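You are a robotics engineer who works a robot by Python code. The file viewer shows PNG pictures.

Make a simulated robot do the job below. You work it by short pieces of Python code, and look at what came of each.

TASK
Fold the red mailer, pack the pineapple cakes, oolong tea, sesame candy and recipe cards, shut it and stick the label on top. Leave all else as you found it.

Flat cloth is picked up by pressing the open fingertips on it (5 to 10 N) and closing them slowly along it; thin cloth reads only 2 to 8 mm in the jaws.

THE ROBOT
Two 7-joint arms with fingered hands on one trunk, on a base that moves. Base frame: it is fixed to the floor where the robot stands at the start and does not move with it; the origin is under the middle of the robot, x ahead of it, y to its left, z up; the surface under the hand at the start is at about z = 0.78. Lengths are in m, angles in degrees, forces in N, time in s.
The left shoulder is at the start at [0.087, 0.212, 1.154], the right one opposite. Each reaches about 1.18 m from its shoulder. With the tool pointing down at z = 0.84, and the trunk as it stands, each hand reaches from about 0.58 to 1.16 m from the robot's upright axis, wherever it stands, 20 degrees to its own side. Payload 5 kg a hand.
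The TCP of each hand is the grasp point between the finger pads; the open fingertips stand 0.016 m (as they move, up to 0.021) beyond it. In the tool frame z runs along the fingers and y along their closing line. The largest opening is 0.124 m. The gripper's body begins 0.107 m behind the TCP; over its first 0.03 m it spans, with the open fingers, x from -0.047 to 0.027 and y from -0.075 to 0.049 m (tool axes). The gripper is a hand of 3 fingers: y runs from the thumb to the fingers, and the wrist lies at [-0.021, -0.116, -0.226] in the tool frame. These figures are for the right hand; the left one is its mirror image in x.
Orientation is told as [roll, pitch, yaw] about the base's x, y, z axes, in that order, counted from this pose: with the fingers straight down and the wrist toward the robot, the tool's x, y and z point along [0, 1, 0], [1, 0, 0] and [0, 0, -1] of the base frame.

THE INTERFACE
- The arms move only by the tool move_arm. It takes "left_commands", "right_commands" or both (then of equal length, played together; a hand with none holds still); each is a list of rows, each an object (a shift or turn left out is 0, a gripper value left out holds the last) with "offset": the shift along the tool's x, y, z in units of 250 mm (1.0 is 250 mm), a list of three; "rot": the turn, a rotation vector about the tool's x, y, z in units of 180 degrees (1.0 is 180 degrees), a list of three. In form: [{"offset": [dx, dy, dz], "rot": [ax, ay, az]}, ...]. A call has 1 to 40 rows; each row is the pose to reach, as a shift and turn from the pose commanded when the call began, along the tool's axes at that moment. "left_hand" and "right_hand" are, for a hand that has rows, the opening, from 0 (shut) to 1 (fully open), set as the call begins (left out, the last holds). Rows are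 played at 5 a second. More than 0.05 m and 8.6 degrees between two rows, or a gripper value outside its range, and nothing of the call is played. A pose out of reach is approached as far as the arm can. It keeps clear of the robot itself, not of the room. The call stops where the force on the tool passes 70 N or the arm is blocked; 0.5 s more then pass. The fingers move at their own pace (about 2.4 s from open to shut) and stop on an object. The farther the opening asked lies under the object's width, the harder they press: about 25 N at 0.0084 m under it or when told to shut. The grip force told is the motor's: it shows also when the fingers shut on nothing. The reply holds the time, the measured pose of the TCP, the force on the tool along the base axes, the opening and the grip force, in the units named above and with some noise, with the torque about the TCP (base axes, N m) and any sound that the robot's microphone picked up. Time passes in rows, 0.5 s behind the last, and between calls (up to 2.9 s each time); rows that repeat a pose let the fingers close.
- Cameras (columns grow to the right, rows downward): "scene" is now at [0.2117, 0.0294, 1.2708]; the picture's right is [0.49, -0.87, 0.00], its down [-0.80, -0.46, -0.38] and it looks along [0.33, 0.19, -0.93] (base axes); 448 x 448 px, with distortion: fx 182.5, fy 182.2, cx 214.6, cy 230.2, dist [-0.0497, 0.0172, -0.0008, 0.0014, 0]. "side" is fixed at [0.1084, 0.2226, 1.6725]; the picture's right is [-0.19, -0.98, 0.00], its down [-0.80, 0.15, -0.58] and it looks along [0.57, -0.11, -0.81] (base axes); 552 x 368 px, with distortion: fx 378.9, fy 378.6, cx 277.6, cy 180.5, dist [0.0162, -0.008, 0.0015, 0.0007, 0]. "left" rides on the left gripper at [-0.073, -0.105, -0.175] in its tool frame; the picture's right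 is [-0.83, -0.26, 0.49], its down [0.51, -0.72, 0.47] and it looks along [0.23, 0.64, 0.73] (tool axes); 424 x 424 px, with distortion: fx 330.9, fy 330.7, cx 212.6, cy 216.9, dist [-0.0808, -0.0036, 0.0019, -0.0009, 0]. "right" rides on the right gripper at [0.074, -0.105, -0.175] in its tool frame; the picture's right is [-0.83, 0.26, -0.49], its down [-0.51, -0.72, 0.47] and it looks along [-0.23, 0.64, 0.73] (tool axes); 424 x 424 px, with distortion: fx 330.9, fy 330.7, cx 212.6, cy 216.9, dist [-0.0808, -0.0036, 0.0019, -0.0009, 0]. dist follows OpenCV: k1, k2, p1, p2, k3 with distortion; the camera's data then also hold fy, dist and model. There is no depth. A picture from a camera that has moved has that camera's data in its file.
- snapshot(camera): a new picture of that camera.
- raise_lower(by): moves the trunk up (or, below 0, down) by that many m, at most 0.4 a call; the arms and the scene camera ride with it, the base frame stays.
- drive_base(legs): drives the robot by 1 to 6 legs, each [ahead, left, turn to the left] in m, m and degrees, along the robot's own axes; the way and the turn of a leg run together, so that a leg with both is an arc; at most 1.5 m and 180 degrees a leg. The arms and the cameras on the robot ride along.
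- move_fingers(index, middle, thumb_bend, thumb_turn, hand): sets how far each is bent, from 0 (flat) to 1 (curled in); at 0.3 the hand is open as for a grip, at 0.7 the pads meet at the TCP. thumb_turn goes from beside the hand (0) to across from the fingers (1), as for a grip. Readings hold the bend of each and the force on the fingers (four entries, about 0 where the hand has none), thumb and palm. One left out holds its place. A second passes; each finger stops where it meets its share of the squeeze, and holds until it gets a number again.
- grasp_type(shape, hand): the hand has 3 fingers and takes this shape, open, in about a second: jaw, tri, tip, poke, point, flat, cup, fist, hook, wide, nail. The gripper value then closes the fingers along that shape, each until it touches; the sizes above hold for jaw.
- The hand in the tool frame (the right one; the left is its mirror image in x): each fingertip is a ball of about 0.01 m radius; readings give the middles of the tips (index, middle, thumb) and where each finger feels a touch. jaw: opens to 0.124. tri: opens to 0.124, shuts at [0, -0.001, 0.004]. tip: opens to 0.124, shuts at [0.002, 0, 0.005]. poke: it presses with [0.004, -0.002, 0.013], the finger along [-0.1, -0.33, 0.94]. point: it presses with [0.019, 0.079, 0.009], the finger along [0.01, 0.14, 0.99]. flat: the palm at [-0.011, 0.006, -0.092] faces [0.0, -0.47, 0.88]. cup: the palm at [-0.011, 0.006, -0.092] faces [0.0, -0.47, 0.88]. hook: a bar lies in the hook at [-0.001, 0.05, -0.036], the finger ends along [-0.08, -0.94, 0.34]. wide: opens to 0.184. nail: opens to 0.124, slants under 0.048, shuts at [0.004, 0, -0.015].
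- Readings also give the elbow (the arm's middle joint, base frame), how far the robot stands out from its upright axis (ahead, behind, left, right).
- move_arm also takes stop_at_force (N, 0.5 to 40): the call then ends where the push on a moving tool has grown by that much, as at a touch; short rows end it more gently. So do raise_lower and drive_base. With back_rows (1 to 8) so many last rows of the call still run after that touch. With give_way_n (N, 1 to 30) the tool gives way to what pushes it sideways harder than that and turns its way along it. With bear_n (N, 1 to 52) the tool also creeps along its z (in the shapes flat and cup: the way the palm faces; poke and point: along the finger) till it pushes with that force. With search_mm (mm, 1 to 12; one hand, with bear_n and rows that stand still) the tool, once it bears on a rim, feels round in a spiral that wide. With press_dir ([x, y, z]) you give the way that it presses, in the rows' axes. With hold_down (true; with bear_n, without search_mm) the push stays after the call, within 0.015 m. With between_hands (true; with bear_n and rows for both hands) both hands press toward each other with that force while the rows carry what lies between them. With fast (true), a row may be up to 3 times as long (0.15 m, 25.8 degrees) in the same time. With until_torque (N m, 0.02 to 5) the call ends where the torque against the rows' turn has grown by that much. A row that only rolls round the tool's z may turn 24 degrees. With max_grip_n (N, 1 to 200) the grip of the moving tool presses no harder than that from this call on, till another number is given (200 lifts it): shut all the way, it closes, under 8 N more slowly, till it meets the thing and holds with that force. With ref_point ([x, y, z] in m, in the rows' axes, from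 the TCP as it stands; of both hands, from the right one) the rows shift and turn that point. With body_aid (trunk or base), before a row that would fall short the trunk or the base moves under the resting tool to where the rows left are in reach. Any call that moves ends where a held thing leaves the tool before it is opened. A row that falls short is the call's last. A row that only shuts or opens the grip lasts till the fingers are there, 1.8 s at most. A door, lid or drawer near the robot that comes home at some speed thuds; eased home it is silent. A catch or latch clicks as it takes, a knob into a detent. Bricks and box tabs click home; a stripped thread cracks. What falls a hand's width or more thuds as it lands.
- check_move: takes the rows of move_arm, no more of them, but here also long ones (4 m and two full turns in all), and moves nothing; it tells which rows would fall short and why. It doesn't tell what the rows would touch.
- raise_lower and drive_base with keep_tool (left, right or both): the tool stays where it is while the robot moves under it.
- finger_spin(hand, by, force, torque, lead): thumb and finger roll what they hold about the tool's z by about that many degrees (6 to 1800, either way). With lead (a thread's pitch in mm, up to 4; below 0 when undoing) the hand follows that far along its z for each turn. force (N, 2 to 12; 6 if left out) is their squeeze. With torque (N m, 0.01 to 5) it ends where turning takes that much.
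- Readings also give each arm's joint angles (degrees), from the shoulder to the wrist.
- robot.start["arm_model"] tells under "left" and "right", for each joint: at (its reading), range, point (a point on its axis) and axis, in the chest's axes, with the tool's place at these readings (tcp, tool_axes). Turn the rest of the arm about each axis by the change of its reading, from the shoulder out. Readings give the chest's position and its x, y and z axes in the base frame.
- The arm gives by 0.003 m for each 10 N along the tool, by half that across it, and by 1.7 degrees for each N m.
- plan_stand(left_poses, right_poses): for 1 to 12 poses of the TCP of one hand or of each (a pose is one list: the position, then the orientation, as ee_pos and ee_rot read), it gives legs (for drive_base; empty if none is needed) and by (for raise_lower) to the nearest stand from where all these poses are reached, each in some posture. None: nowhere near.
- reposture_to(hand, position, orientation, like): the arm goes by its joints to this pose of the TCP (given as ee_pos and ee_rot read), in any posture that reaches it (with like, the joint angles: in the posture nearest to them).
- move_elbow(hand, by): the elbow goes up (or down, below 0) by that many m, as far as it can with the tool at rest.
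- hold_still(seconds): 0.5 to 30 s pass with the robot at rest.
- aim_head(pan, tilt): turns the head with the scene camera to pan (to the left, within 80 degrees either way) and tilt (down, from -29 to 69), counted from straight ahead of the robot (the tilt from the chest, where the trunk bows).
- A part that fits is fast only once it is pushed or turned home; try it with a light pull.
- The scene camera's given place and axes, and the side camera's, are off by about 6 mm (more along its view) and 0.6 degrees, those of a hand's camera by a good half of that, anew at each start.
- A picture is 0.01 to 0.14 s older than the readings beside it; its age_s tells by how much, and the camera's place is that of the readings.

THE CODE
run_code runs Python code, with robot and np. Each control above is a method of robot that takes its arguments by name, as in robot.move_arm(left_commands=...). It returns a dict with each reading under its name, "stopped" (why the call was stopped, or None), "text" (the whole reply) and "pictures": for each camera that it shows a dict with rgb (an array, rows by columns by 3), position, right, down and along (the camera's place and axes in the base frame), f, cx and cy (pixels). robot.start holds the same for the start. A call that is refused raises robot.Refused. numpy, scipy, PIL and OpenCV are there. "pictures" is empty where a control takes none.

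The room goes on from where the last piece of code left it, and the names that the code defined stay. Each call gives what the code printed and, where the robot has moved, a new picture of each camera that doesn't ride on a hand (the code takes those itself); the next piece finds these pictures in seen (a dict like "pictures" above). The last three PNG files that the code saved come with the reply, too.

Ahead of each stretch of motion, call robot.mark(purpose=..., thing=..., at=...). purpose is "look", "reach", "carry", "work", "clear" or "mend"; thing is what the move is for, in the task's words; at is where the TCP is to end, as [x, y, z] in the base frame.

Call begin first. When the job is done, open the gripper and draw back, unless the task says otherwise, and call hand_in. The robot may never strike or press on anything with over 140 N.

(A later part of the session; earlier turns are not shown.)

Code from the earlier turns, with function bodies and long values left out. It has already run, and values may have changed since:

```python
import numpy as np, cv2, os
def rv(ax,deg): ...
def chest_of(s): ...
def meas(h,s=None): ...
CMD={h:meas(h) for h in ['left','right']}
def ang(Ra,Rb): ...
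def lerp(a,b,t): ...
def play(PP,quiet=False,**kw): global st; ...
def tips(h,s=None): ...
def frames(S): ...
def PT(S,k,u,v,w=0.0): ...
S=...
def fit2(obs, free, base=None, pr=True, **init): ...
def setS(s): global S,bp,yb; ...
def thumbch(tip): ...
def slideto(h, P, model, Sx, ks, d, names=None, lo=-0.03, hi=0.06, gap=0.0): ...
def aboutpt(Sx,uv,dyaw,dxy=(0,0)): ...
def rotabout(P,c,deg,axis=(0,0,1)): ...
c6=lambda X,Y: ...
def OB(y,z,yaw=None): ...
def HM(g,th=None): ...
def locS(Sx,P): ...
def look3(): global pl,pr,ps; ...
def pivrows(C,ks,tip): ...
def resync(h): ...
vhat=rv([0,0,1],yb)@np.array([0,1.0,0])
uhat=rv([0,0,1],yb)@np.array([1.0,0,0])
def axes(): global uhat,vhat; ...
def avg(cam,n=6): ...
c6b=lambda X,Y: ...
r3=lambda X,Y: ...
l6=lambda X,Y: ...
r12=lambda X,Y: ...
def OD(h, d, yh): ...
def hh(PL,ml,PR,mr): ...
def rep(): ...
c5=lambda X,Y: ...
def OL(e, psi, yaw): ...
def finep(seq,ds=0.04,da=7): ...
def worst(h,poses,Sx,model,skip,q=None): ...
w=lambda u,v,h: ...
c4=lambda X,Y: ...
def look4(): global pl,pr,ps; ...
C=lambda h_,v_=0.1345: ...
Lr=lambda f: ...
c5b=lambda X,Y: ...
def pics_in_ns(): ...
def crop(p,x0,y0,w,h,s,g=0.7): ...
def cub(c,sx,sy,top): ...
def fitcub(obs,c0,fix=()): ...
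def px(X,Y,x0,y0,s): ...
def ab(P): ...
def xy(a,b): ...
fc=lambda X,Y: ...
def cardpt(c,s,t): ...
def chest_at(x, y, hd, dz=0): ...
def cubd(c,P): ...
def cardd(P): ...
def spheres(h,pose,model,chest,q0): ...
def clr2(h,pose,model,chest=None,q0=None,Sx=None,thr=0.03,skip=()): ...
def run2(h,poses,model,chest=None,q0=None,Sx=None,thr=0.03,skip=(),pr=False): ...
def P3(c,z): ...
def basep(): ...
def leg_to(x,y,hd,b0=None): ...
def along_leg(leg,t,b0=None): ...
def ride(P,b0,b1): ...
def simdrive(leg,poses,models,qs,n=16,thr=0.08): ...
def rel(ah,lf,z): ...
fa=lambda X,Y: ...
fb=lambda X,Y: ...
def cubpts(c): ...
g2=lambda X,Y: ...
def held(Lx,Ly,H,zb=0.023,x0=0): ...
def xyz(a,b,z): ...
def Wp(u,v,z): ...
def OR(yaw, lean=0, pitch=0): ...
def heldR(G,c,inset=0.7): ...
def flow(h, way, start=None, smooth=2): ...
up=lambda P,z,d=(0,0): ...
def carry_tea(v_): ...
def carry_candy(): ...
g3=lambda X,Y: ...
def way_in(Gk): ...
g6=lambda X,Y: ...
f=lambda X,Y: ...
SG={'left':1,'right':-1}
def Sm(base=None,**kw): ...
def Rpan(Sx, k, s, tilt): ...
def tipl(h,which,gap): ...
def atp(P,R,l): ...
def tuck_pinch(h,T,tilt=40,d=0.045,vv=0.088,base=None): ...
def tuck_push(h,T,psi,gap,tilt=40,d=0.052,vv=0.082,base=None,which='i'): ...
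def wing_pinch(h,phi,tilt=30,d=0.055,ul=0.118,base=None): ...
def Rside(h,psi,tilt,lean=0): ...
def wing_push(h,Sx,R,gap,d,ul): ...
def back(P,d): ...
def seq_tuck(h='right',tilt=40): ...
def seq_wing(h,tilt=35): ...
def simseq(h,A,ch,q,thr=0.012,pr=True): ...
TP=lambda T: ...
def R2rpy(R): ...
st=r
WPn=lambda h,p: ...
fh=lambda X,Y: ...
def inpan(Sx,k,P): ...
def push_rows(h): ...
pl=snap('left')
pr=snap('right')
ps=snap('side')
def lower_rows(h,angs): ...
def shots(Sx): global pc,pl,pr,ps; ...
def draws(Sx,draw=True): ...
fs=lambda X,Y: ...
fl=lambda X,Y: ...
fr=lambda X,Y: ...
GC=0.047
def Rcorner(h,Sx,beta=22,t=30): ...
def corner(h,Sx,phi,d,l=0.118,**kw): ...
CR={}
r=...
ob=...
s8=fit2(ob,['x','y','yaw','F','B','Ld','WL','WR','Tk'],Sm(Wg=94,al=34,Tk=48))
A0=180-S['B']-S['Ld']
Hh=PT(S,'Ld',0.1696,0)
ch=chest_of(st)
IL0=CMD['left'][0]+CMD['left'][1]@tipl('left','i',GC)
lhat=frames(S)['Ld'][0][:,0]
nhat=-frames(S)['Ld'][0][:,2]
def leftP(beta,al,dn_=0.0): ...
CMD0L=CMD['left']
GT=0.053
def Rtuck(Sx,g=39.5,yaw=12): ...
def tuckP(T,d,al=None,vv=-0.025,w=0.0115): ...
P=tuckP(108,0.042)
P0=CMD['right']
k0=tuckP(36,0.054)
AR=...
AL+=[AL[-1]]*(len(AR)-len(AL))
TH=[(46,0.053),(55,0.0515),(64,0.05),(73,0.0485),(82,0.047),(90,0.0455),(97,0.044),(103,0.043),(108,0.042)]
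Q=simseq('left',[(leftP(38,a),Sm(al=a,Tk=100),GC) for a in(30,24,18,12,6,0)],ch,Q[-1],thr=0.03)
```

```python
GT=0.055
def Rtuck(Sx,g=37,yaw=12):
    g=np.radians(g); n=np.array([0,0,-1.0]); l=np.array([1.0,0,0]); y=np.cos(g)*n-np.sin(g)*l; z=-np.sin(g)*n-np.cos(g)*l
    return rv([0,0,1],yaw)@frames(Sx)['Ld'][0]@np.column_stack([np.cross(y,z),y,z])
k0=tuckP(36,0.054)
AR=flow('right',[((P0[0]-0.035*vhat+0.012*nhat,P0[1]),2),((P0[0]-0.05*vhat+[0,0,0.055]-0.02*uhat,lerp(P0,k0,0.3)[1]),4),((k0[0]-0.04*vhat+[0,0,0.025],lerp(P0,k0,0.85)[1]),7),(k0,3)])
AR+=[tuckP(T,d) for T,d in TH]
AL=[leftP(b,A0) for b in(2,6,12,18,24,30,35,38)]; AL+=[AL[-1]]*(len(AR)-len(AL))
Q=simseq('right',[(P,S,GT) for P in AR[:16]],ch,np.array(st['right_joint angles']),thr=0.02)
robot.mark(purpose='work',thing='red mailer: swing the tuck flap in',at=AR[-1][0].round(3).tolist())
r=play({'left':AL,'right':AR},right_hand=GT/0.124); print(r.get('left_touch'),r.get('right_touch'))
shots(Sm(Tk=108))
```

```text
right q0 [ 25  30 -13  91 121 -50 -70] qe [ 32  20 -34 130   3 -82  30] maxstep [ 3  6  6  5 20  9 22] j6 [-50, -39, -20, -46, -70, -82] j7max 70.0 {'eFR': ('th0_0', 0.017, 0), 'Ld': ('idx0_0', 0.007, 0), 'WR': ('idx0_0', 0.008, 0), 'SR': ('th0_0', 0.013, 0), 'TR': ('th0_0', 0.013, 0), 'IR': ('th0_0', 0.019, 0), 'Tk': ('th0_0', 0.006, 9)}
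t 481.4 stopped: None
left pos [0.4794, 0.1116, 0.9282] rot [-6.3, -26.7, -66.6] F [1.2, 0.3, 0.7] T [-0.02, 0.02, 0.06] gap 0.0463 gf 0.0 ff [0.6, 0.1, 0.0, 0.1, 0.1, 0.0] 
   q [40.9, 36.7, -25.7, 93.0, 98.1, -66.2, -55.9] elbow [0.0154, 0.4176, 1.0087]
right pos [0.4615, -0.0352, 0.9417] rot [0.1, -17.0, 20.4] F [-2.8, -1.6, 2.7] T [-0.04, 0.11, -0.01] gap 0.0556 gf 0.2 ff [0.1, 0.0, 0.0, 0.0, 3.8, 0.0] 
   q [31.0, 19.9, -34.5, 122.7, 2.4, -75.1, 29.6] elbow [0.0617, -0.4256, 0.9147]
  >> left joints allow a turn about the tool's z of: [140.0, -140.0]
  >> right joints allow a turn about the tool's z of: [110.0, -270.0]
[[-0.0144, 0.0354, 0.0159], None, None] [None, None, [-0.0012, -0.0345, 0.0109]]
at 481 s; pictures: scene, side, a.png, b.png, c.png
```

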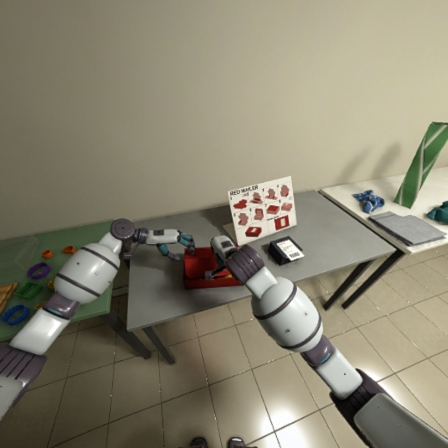

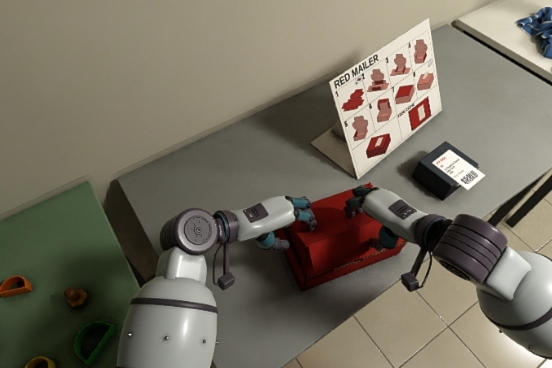

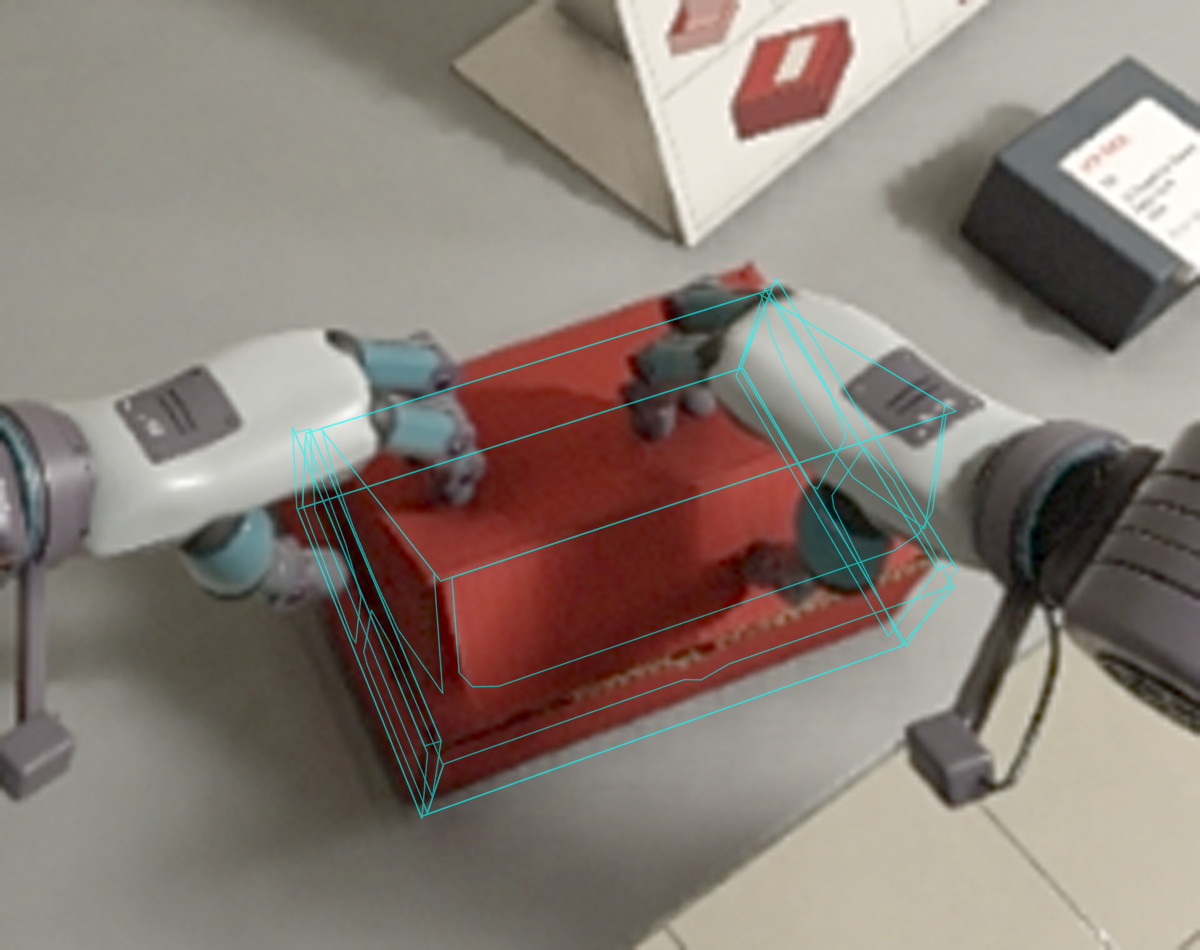

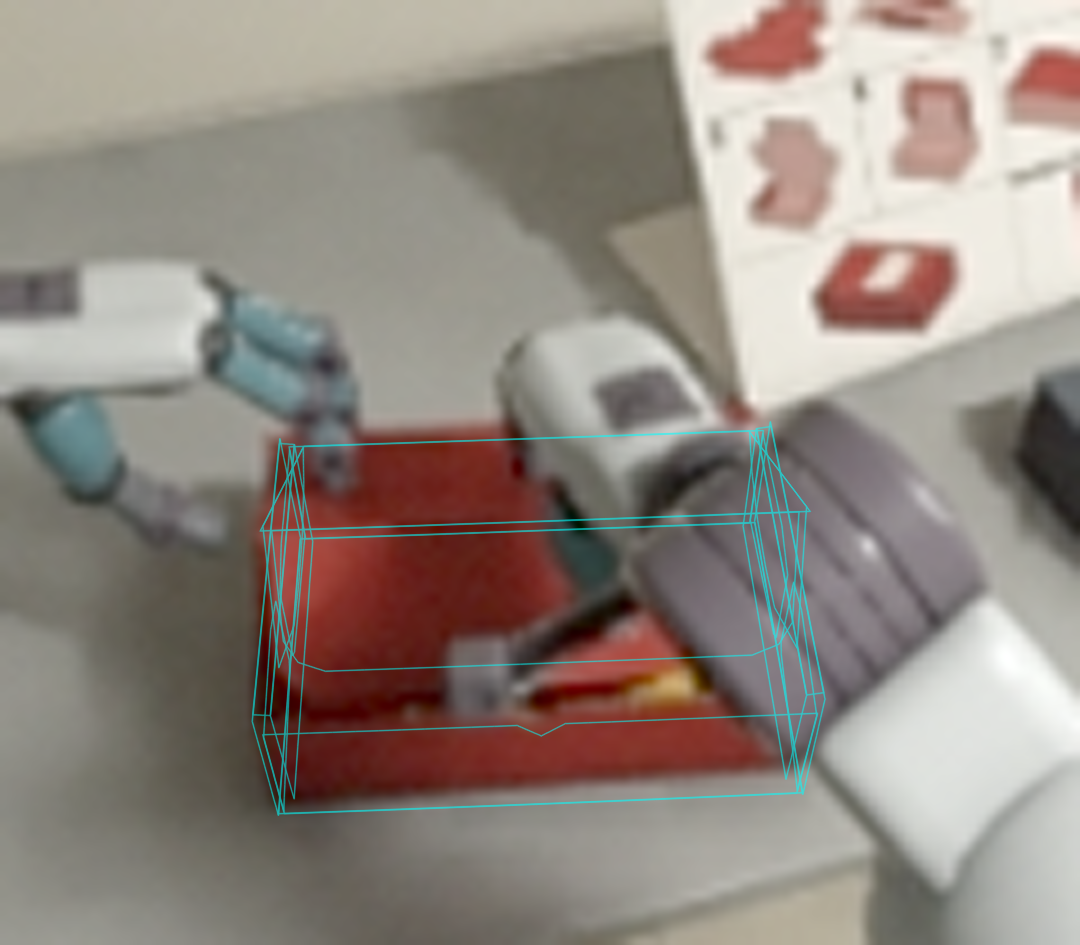

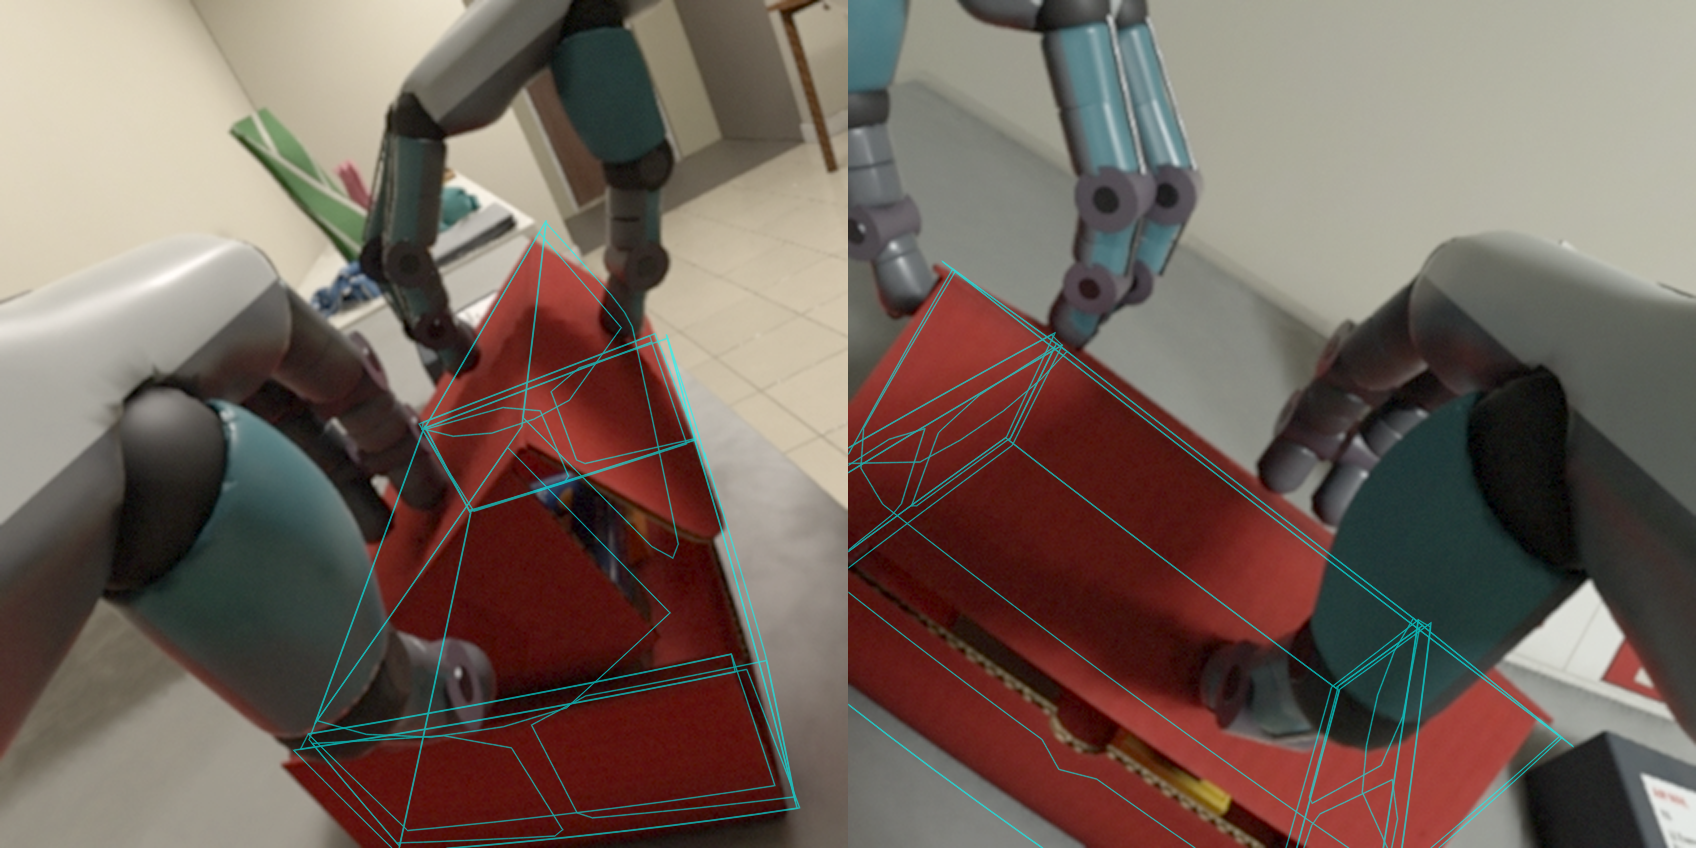

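```python
ob=[(ps,fs(408,800),'base',-0.0866,0.1302),(ps,fs(748,268),'Ld',0.1696,-0.1195),(ps,fs(418,555),'Ld',0.339,0.1195),(ps,fs(685,660),'F',-0.1586,0),
 (pl,fl(537,240),'Ld',0.339,-0.1195),(pl,fl(515,449),'Ld',0.339,0.1195),(pl,fl(657,632),'WL',0.305,0.1935),(pl,fl(788,812),'base',-0.0866,0.1302),(pl,fl(752,665),'F',-0.1696,0.1273),(pl,fl(282,765),'SL',0.0875,0.2145),(pl,fl(714,540),'Tk',0.41,0.109),
 (pr,fr(936,266),'Ld',0.339,0.1195),(pr,fr(1553,720),'Ld',0.339,-0.1195),(pr,fr(1072,742),'F',-0.1586,0)]
s9=fit2(ob,['x','y','yaw','F','B','Ld','WL','Tk'],Sm(Tk=92)); print('alpha',180-s9['B']-s9['Ld'])
for h in('left','right'): print(h,[(inpan(s9,'Ld',p)-[0.1696,0,0]).round(4).tolist() for p in tips(h)])
print(inpan(s9,'Tk',tips('right')[2])-[0.339,0,0], locS(s9,PT(s9,'Tk',0.4155,0)),locS(s9,PT(s9,'F',-0.1696,0.05)))
draws(s9)
```

```text
{'x': 0.5093, 'y': -0.0061, 'yaw': 10.123, 'F': 86.668, 'B': 90.667, 'Ld': 55.7227, 'WL': 90.3985, 'Tk': 90.0342} res [1.3, 2.1, -3.0, 1.5, 2.4, 5.1, 0.6, 0.4, -2.5, -1.7, 0.7, -0.1, -0.6, 0.1, 0.0, 0.9, -2.8, -1.3, -0.6, 0.7, 0.1, 0.1, 1.1, -0.2, -0.4, 0.3, -1.4, 0.6]
alpha 33.61024069375563
left [[0.12, 0.0892, -0.0089], [0.1, 0.0927, -0.0194], [0.109, 0.149, 0.0205]]
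right [[0.1315, -0.0045, -0.0109], [0.1277, -0.029, -0.0141], [0.1782, -0.0253, 0.0447]]
[ 0.044665   -0.02526068 -0.00883402] [-0.0978 -0.      0.113 ] [-0.0914  0.05    0.0829]
at 481 s; pictures: a.png, b.png, c.png
```

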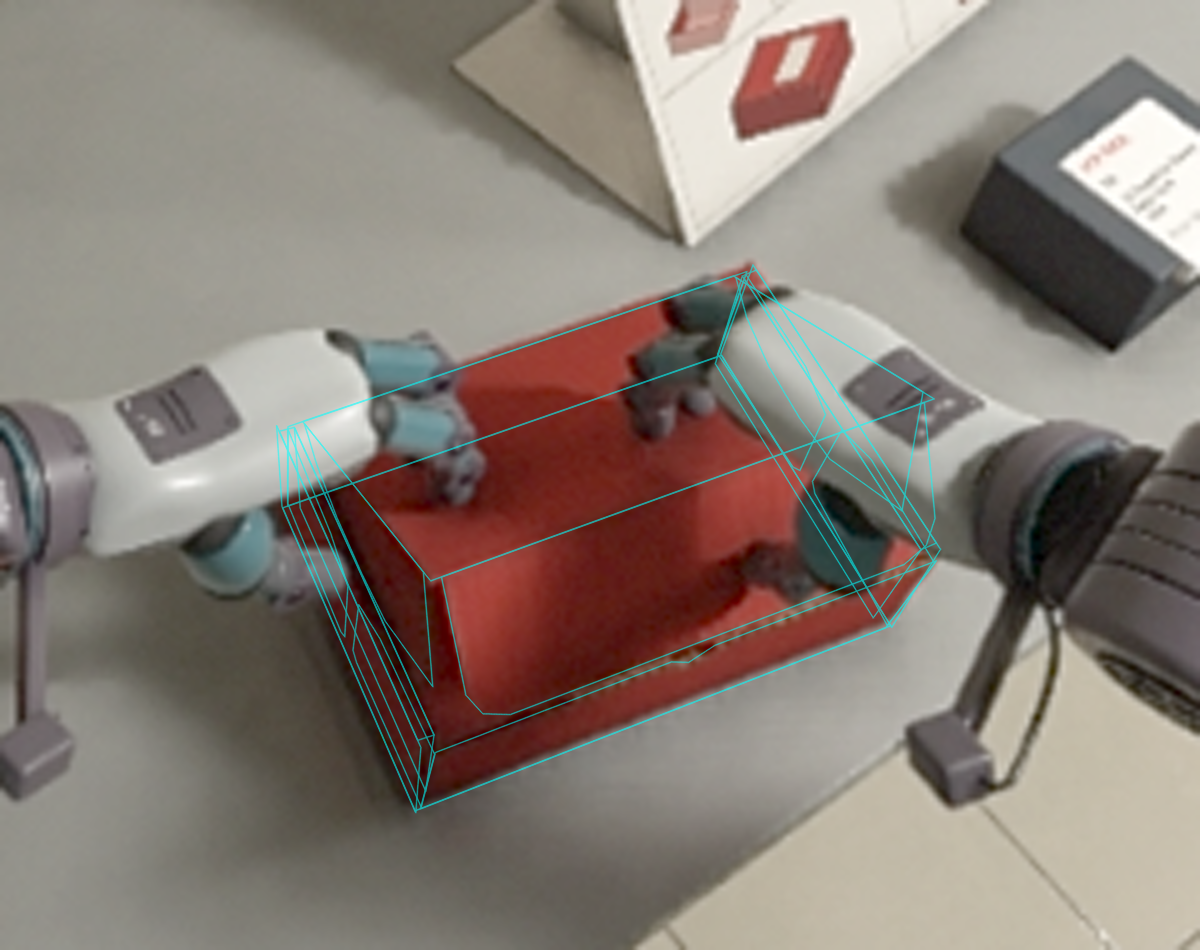

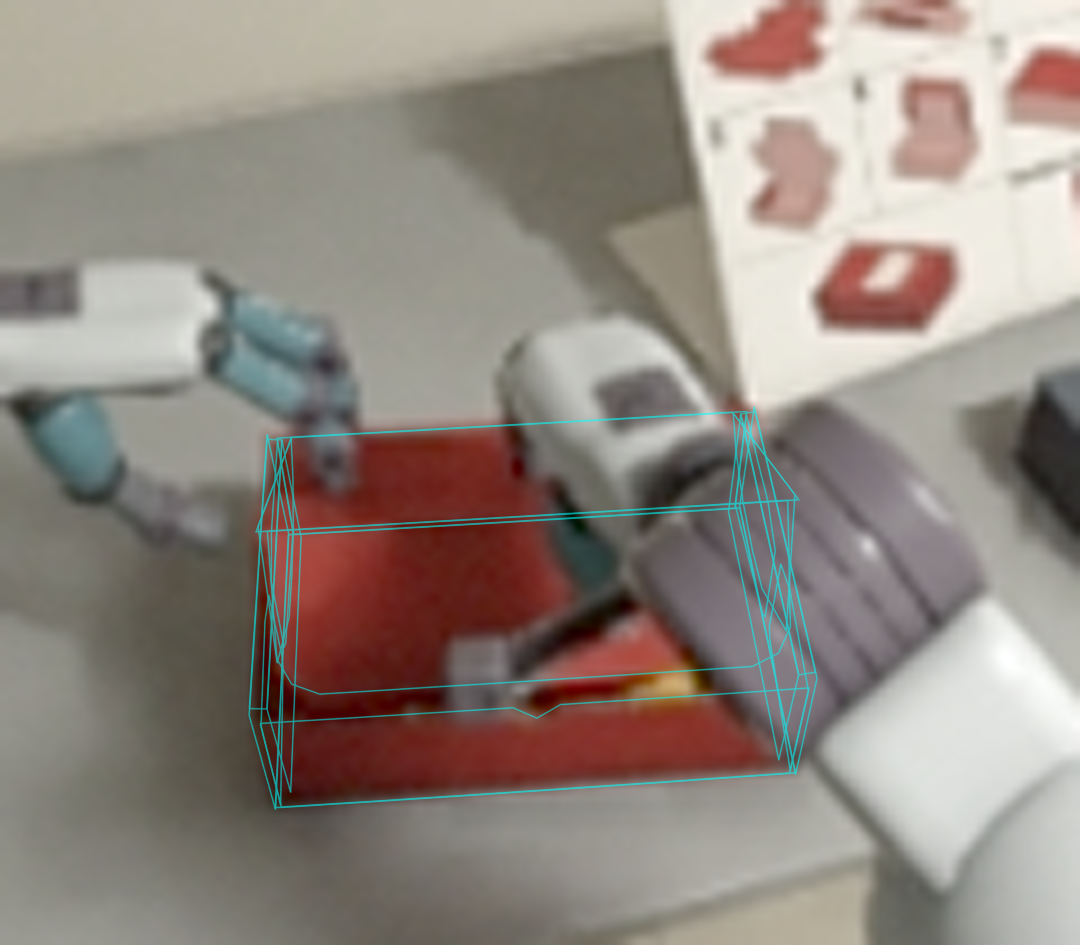

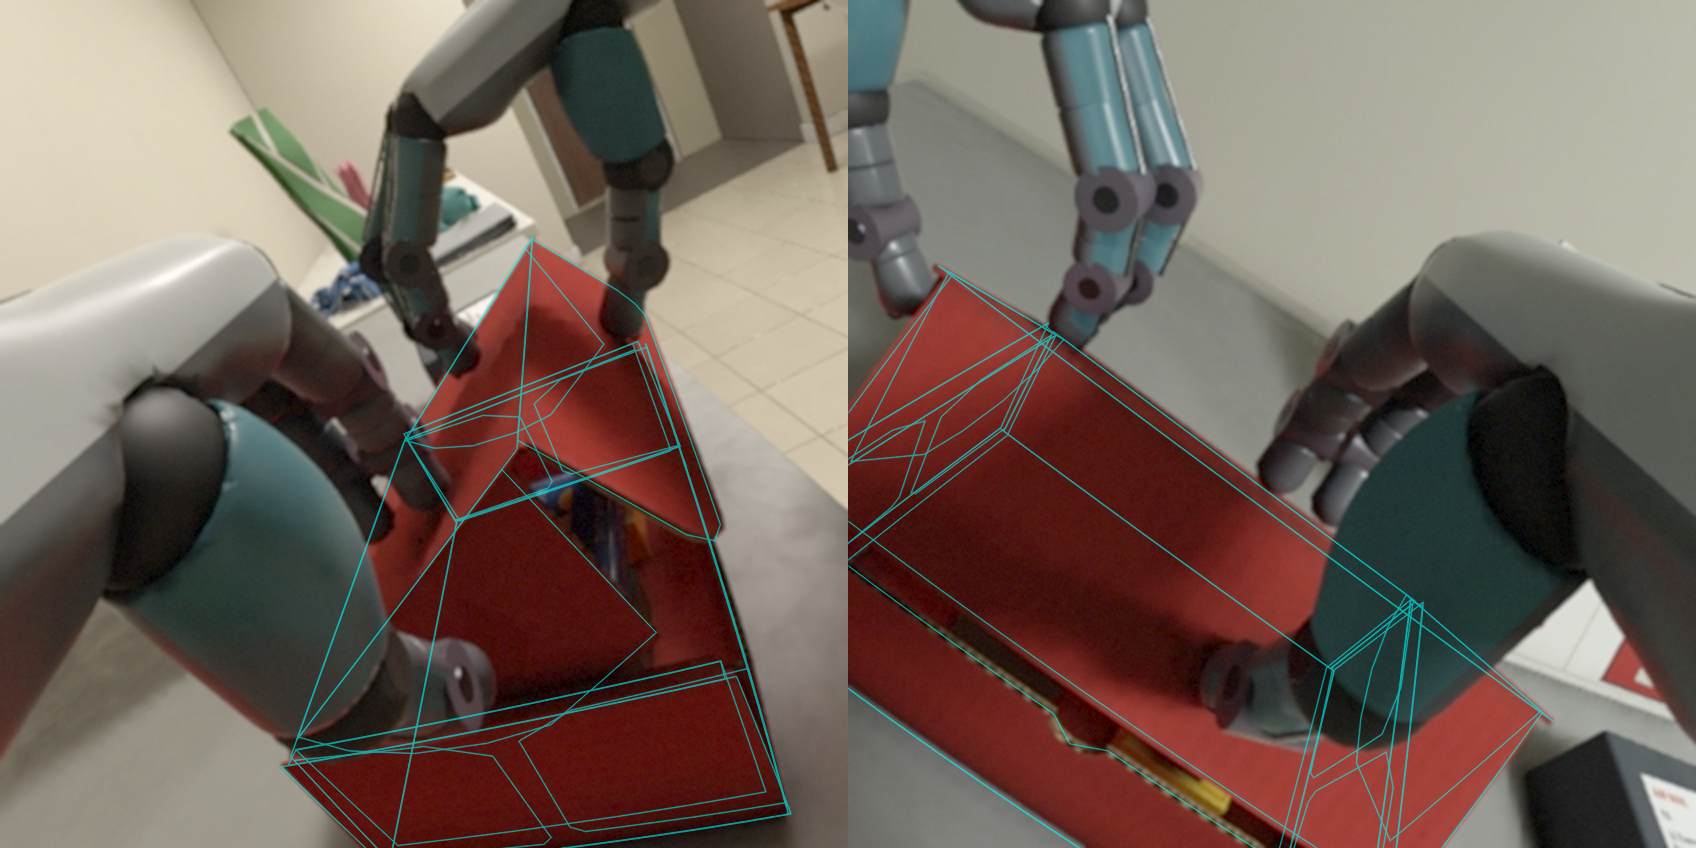

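```python
setS(dict(s9,WL=90,WR=90)); axes(); A0=180-S['B']-S['Ld']; Hh=PT(S,'Ld',0.1696,0); ch=chest_of(st)
lhat=frames(S)['Ld'][0][:,0]; nhat=-frames(S)['Ld'][0][:,2]
Rbr=rv([0,0,1],-7)@rv(vhat,-8)@OB([0,-1,0.12],[0,-0.12,-1])
def brace(gap,z=0.848): return atp(Wp(0.0866+0.00125+0.0095+gap,-0.012,z),Rbr,tipl('left','i',GC))
P=brace(0); print([locS(S,P[0]+P[1]@tipl('left',w,GC)).round(4).tolist() for w in 'imt'])
P0=CMD['left']; b1_=brace(0.014)
AL=flow('left',[((P0[0]+0.018*nhat,lerp(P0,b1_,0.1)[1]),2),((Wp(0.075,0.055,0.915),lerp(P0,b1_,0.8)[1]),0.025),(up(b1_,0.03),0.022),(b1_,0.015)])
R00=CMD['right']; Rease=(R00[0]+0.007*lhat,R00[1])
AR=[lerp(R00,Rease,0.5)]+[Rease]*(len(AL)-1)
Q=simseq('left',[(P,S,GC) for P in AL+[brace(0)]],ch,np.array(st['left_joint angles']),thr=0.03); print(len(AL))
print([hh(a,HM(GC),b,HM(GT)) for a,b in zip(AL,AR)]); print(hh(brace(0),HM(GC),tuckP(108,0.042),HM(GT)))
```

```text
[[0.0974, -0.012, 0.0655], [0.1219, -0.015, 0.069], [0.1152, 0.053, 0.0603]]
left q0 [ 43  37 -26  93  97 -67 -56] qe [ 61  20 -43  66  81 -72 -75] maxstep [3 2 2 3 2 1 2] j6 [-67, -71, -74, -74, -72] j7max 77.0 {'Ld': ('idx0_4', -0.007, 13), 'WL': ('th0_0', 0.003, 3), 'B': ('idx0_4', -0.007, 13)}
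13
[(0.055, 'idx1_5', 'idx1_5'), (0.05, 'idx1_5', 'idx1_5'), (0.041, 'idx1_5', 'idx1_5'), (0.033, 'idx1_5', 'idx1_4'), (0.03, 'idx1_5', 'idx1_2'), (0.033, 'idx1_5', 'idx1_1'), (0.04, 'idx2_5', 'idx1_3'), (0.047, 'idx2_8', 'idx1_4'), (0.056, 'idx2_8', 'idx1_3'), (0.065, 'idx2_8', 'idx1_1'), (0.071, 'idx2_8', 'mid0_4'), (0.076, 'idx2_8', 'mid0_4'), (0.08, 'idx2_8', 'mid0_4')]
(0.052, 'idx2_8', 'mid0_4')
at 481 s; pictures: none, as the robot has not moved
```

```python
Rbr=rv([0,0,1],7)@rv(vhat,2)@OB([0,-1,0.0],[0,0,-1])
P=brace(0); print([locS(S,P[0]+P[1]@tipl('left',w,GC)).round(4).tolist() for w in 'imt'])
b1_=brace(0.014)
AL=flow('left',[((P0[0]+0.02*nhat+0.004*vhat,lerp(P0,b1_,0.15)[1]),2),((Wp(0.075,0.07,0.925),lerp(P0,b1_,0.85)[1]),0.025),(up(b1_,0.03),0.022),(b1_,0.015)])
AR=[lerp(R00,Rease,0.5)]+[Rease]*(len(AL)-1)
Q=simseq('left',[(P,S,GC) for P in AL[1:]],ch,np.array(st['left_joint angles']),thr=0.03); Q=simseq('left',[(brace(0),S,GC)]*2,ch,Q[-1],thr=0.03)
d=min(hh(a,HM(GC),b,HM(GT)) for a,b in zip(AL,AR)); print(d); assert d[0]>0.02
robot.mark(purpose='reach',thing='red mailer: brace its back wall',at=b1_[0].round(3).tolist())
r=play({'left':AL,'right':AR}); print(r.get('left_touch'),r.get('right_touch'))
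shots(Sm(Tk=80))
```

```text
[[0.0974, -0.012, 0.0655], [0.1221, -0.009, 0.0646], [0.0982, 0.0556, 0.0667]]
left q0 [ 46  37 -29  92  94 -69 -53] qe [ 65  19 -46  64  75 -73 -54] maxstep [4 2 3 4 4 2 2] j6 [-69, -74, -75, -74] j7max 54.0 {'Ld': ('th0_0', 0.011, 2), 'WL': ('th0_0', 0.011, 2), 'B': ('idx0_0', 0.013, 8)}
left q0 [ 63  20 -47  67  75 -73 -52] qe [ 63  20 -47  67  75 -73 -52] maxstep [0 0 0 0 0 0 0] j6 [-73] j7max 52.0 {'B': ('th0_3', -0.001, 0), 'Ld': ('th0_3', -0.001, 0)}
(0.041, 'idx1_5', 'idx1_4')
t 484.3 stopped: None
left pos [0.6213, 0.0366, 0.8514] rot [-2.4, -0.1, -72.7] F [0.8, 0.1, 0.0] T [0.02, 0.02, 0.02] gap 0.0463 gf 0.1 ff [0.0, 0.0, 0.1, 0.0, 0.0, 0.0] 
   q [64.9, 19.4, -46.7, 63.7, 75.9, -72.6, -54.0] elbow [0.1966, 0.2972, 1.0711]
right pos [0.4559, -0.0353, 0.9437] rot [0.0, -17.1, 20.4] F [-1.1, 0.6, 0.7] T [-0.03, 0.05, -0.02] gap 0.0561 gf 0.0 ff [0.0, 0.1, 0.1, 0.1, 1.8, 0.0] 
   q [30.7, 20.0, -34.5, 123.8, 2.2, -75.8, 29.6] elbow [0.0596, -0.4261, 0.9163]
  >> left joints allow a turn about the tool's z of: [60.0, -100.0]
  >> right joints allow a turn about the tool's z of: [100.0, -270.0]
None [None, None, [-0.0037, -0.0374, 0.0129]]
at 484 s; pictures: scene, side, a.png, b.png, c.png
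```

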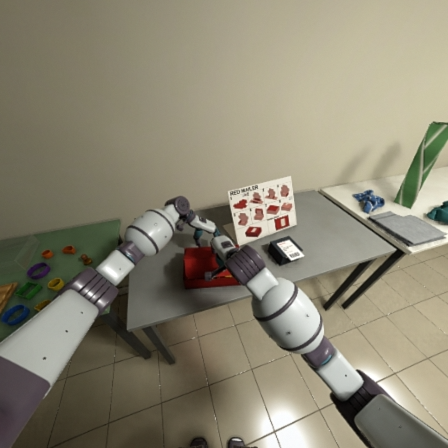

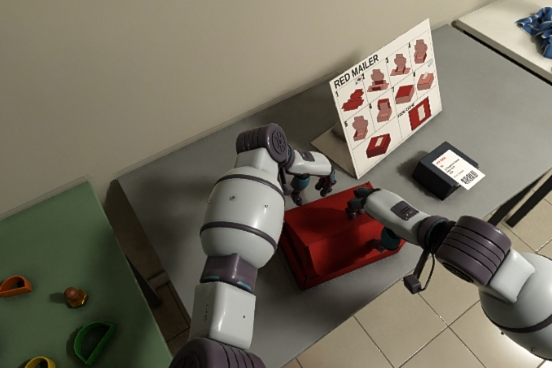

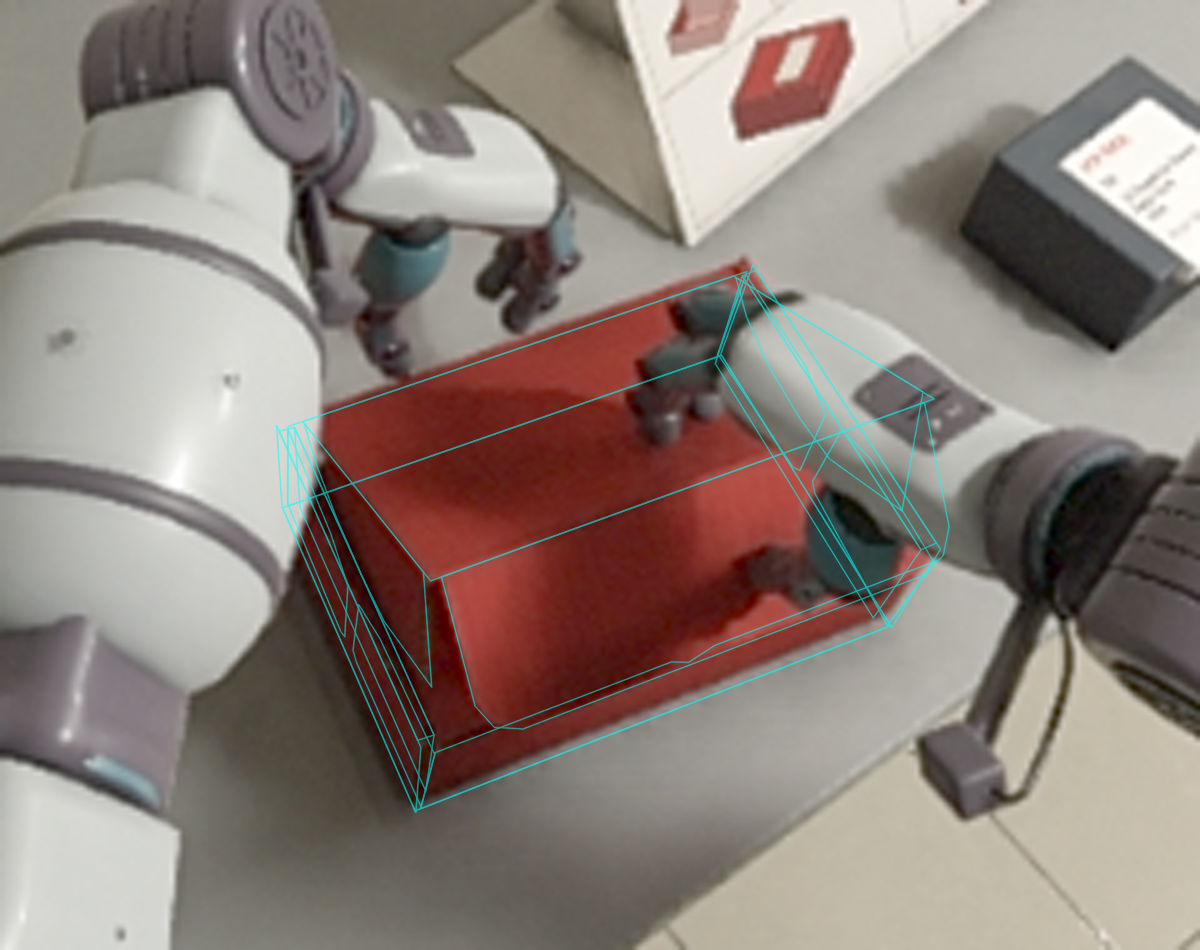

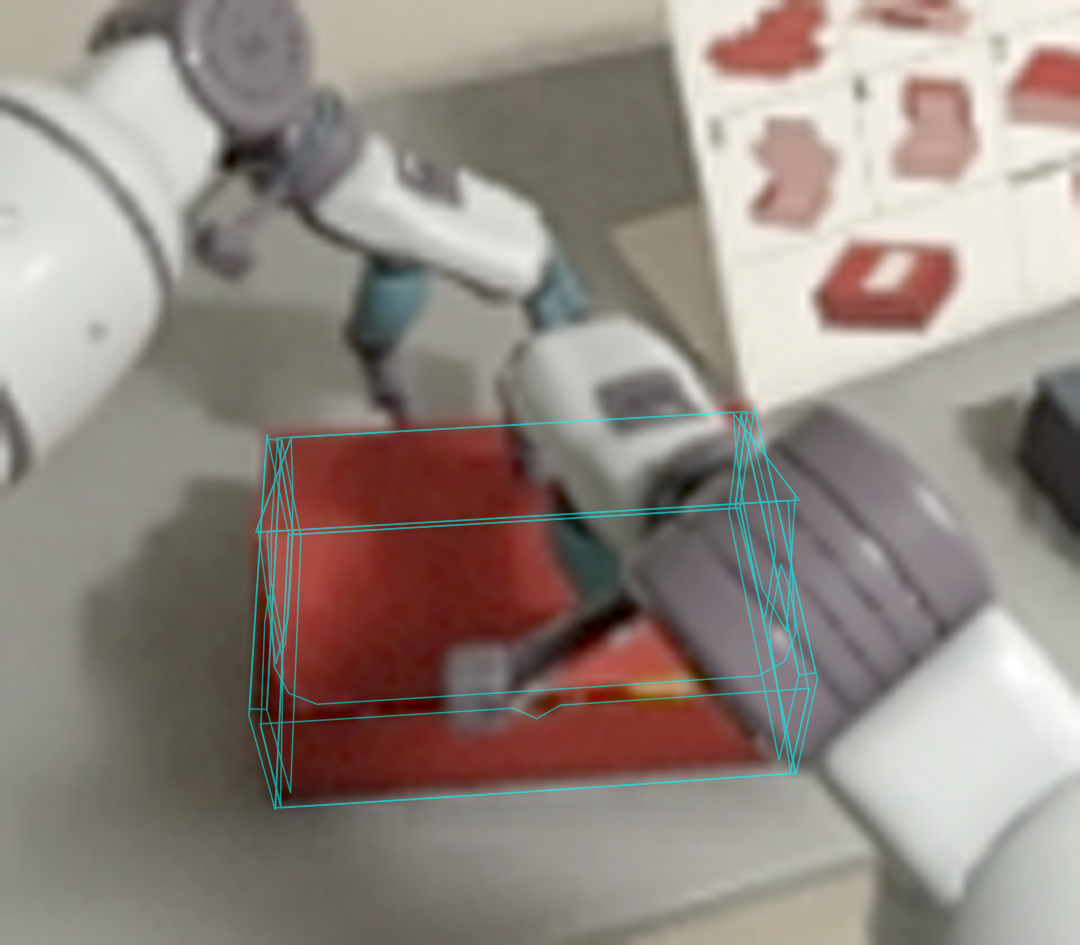

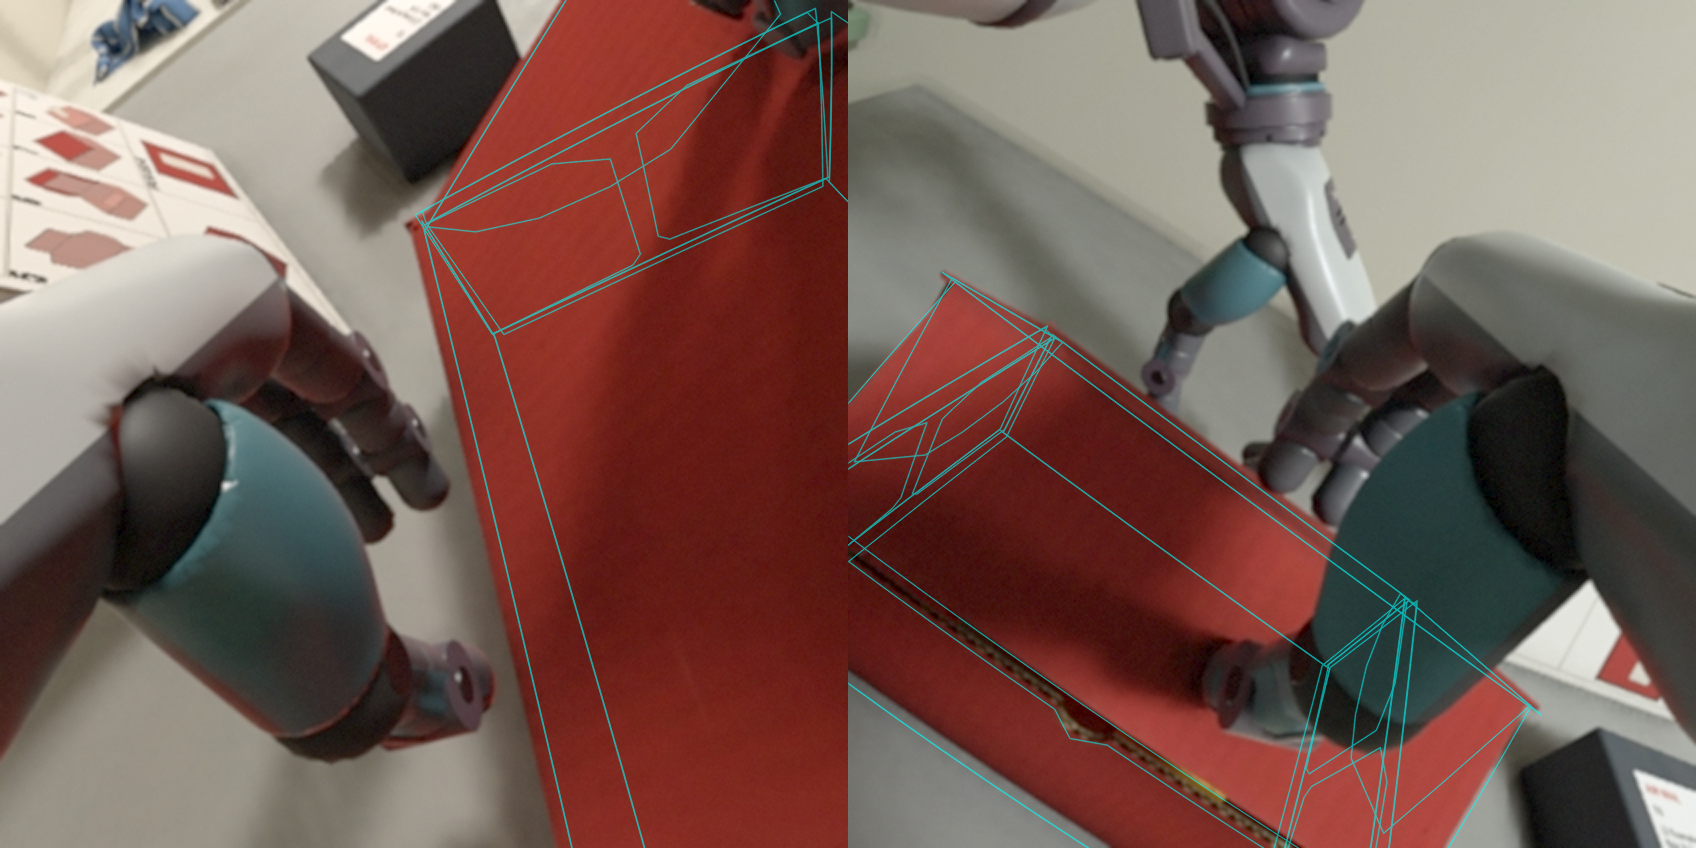

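```python
Bp=brace(0.002)
setS(dict(S,x=S['x']+0.003*uhat[0],y=S['y']+0.003*uhat[1])); axes()
print(inpan(Sm(Tk=78),'Tk',tips('right')[2])-[0.339,0,0])
AL=[lerp(CMD['left'],Bp,t) for t in(0.5,0.85,1)]
AR=[CMD['right']]*2+[tuckP(T,d,w=0.0095) for T,d in((83,0.046),(89,0.045),(95,0.044),(100,0.043),(105,0.042),(109,0.0415))]
print([(a[0]-CMD['right'][0]).round(4).tolist() for a in AR[2:]],ang(AR[-1][1],CMD['right'][1]))
AL+=[AL[-1]]*(len(AR)-len(AL))
robot.mark(purpose='work',thing='red mailer: swing the tuck flap in',at=AR[-1][0].round(3).tolist())
r=play({'left':AL,'right':AR}); print(r.get('left_touch'),r.get('right_touch'))
shots(Sm(Tk=107))
```

```text
[ 0.05054398 -0.02587335 -0.00774112]
[[0.002, 0.0032, 0.0004], [0.0057, 0.0038, -0.0025], [0.0096, 0.0045, -0.0049], [0.0131, 0.0051, -0.0064], [0.0165, 0.0058, -0.0076], [0.0192, 0.0062, -0.0086]] 2.639003997920275
t 486.3 stopped: None
left pos [0.6089, 0.0345, 0.8516] rot [-2.4, -0.1, -72.7] F [2.2, 0.7, -0.1] T [0.0, 0.04, 0.04] gap 0.0463 gf 0.1 ff [1.3, 0.1, 0.0, 0.0, 1.4, 0.0] 
   q [63.7, 20.5, -46.7, 66.8, 75.4, -72.6, -52.4] elbow [0.1846, 0.304, 1.0632]
right pos [0.4745, -0.0297, 0.9377] rot [-0.1, -19.0, 21.9] F [-5.7, -1.6, 3.2] T [-0.05, 0.14, -0.02] gap 0.0561 gf 0.1 ff [0.1, 0.1, 0.1, 0.0, 5.2, 0.0] 
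   q [31.0, 20.2, -34.6, 121.1, 2.6, -70.9, 28.7] elbow [0.0632, -0.4261, 0.9167]
  >> left joints allow a turn about the tool's z of: [70.0, -90.0]
  >> right joints allow a turn about the tool's z of: [110.0, -270.0]
[[-0.0196, 0.0416, -0.011], None, [-0.0093, -0.0389, -0.0045]] [None, None, [-0.0019, -0.0325, 0.0075]]
at 486 s; pictures: scene, side, a.png, b.png, c.png
```

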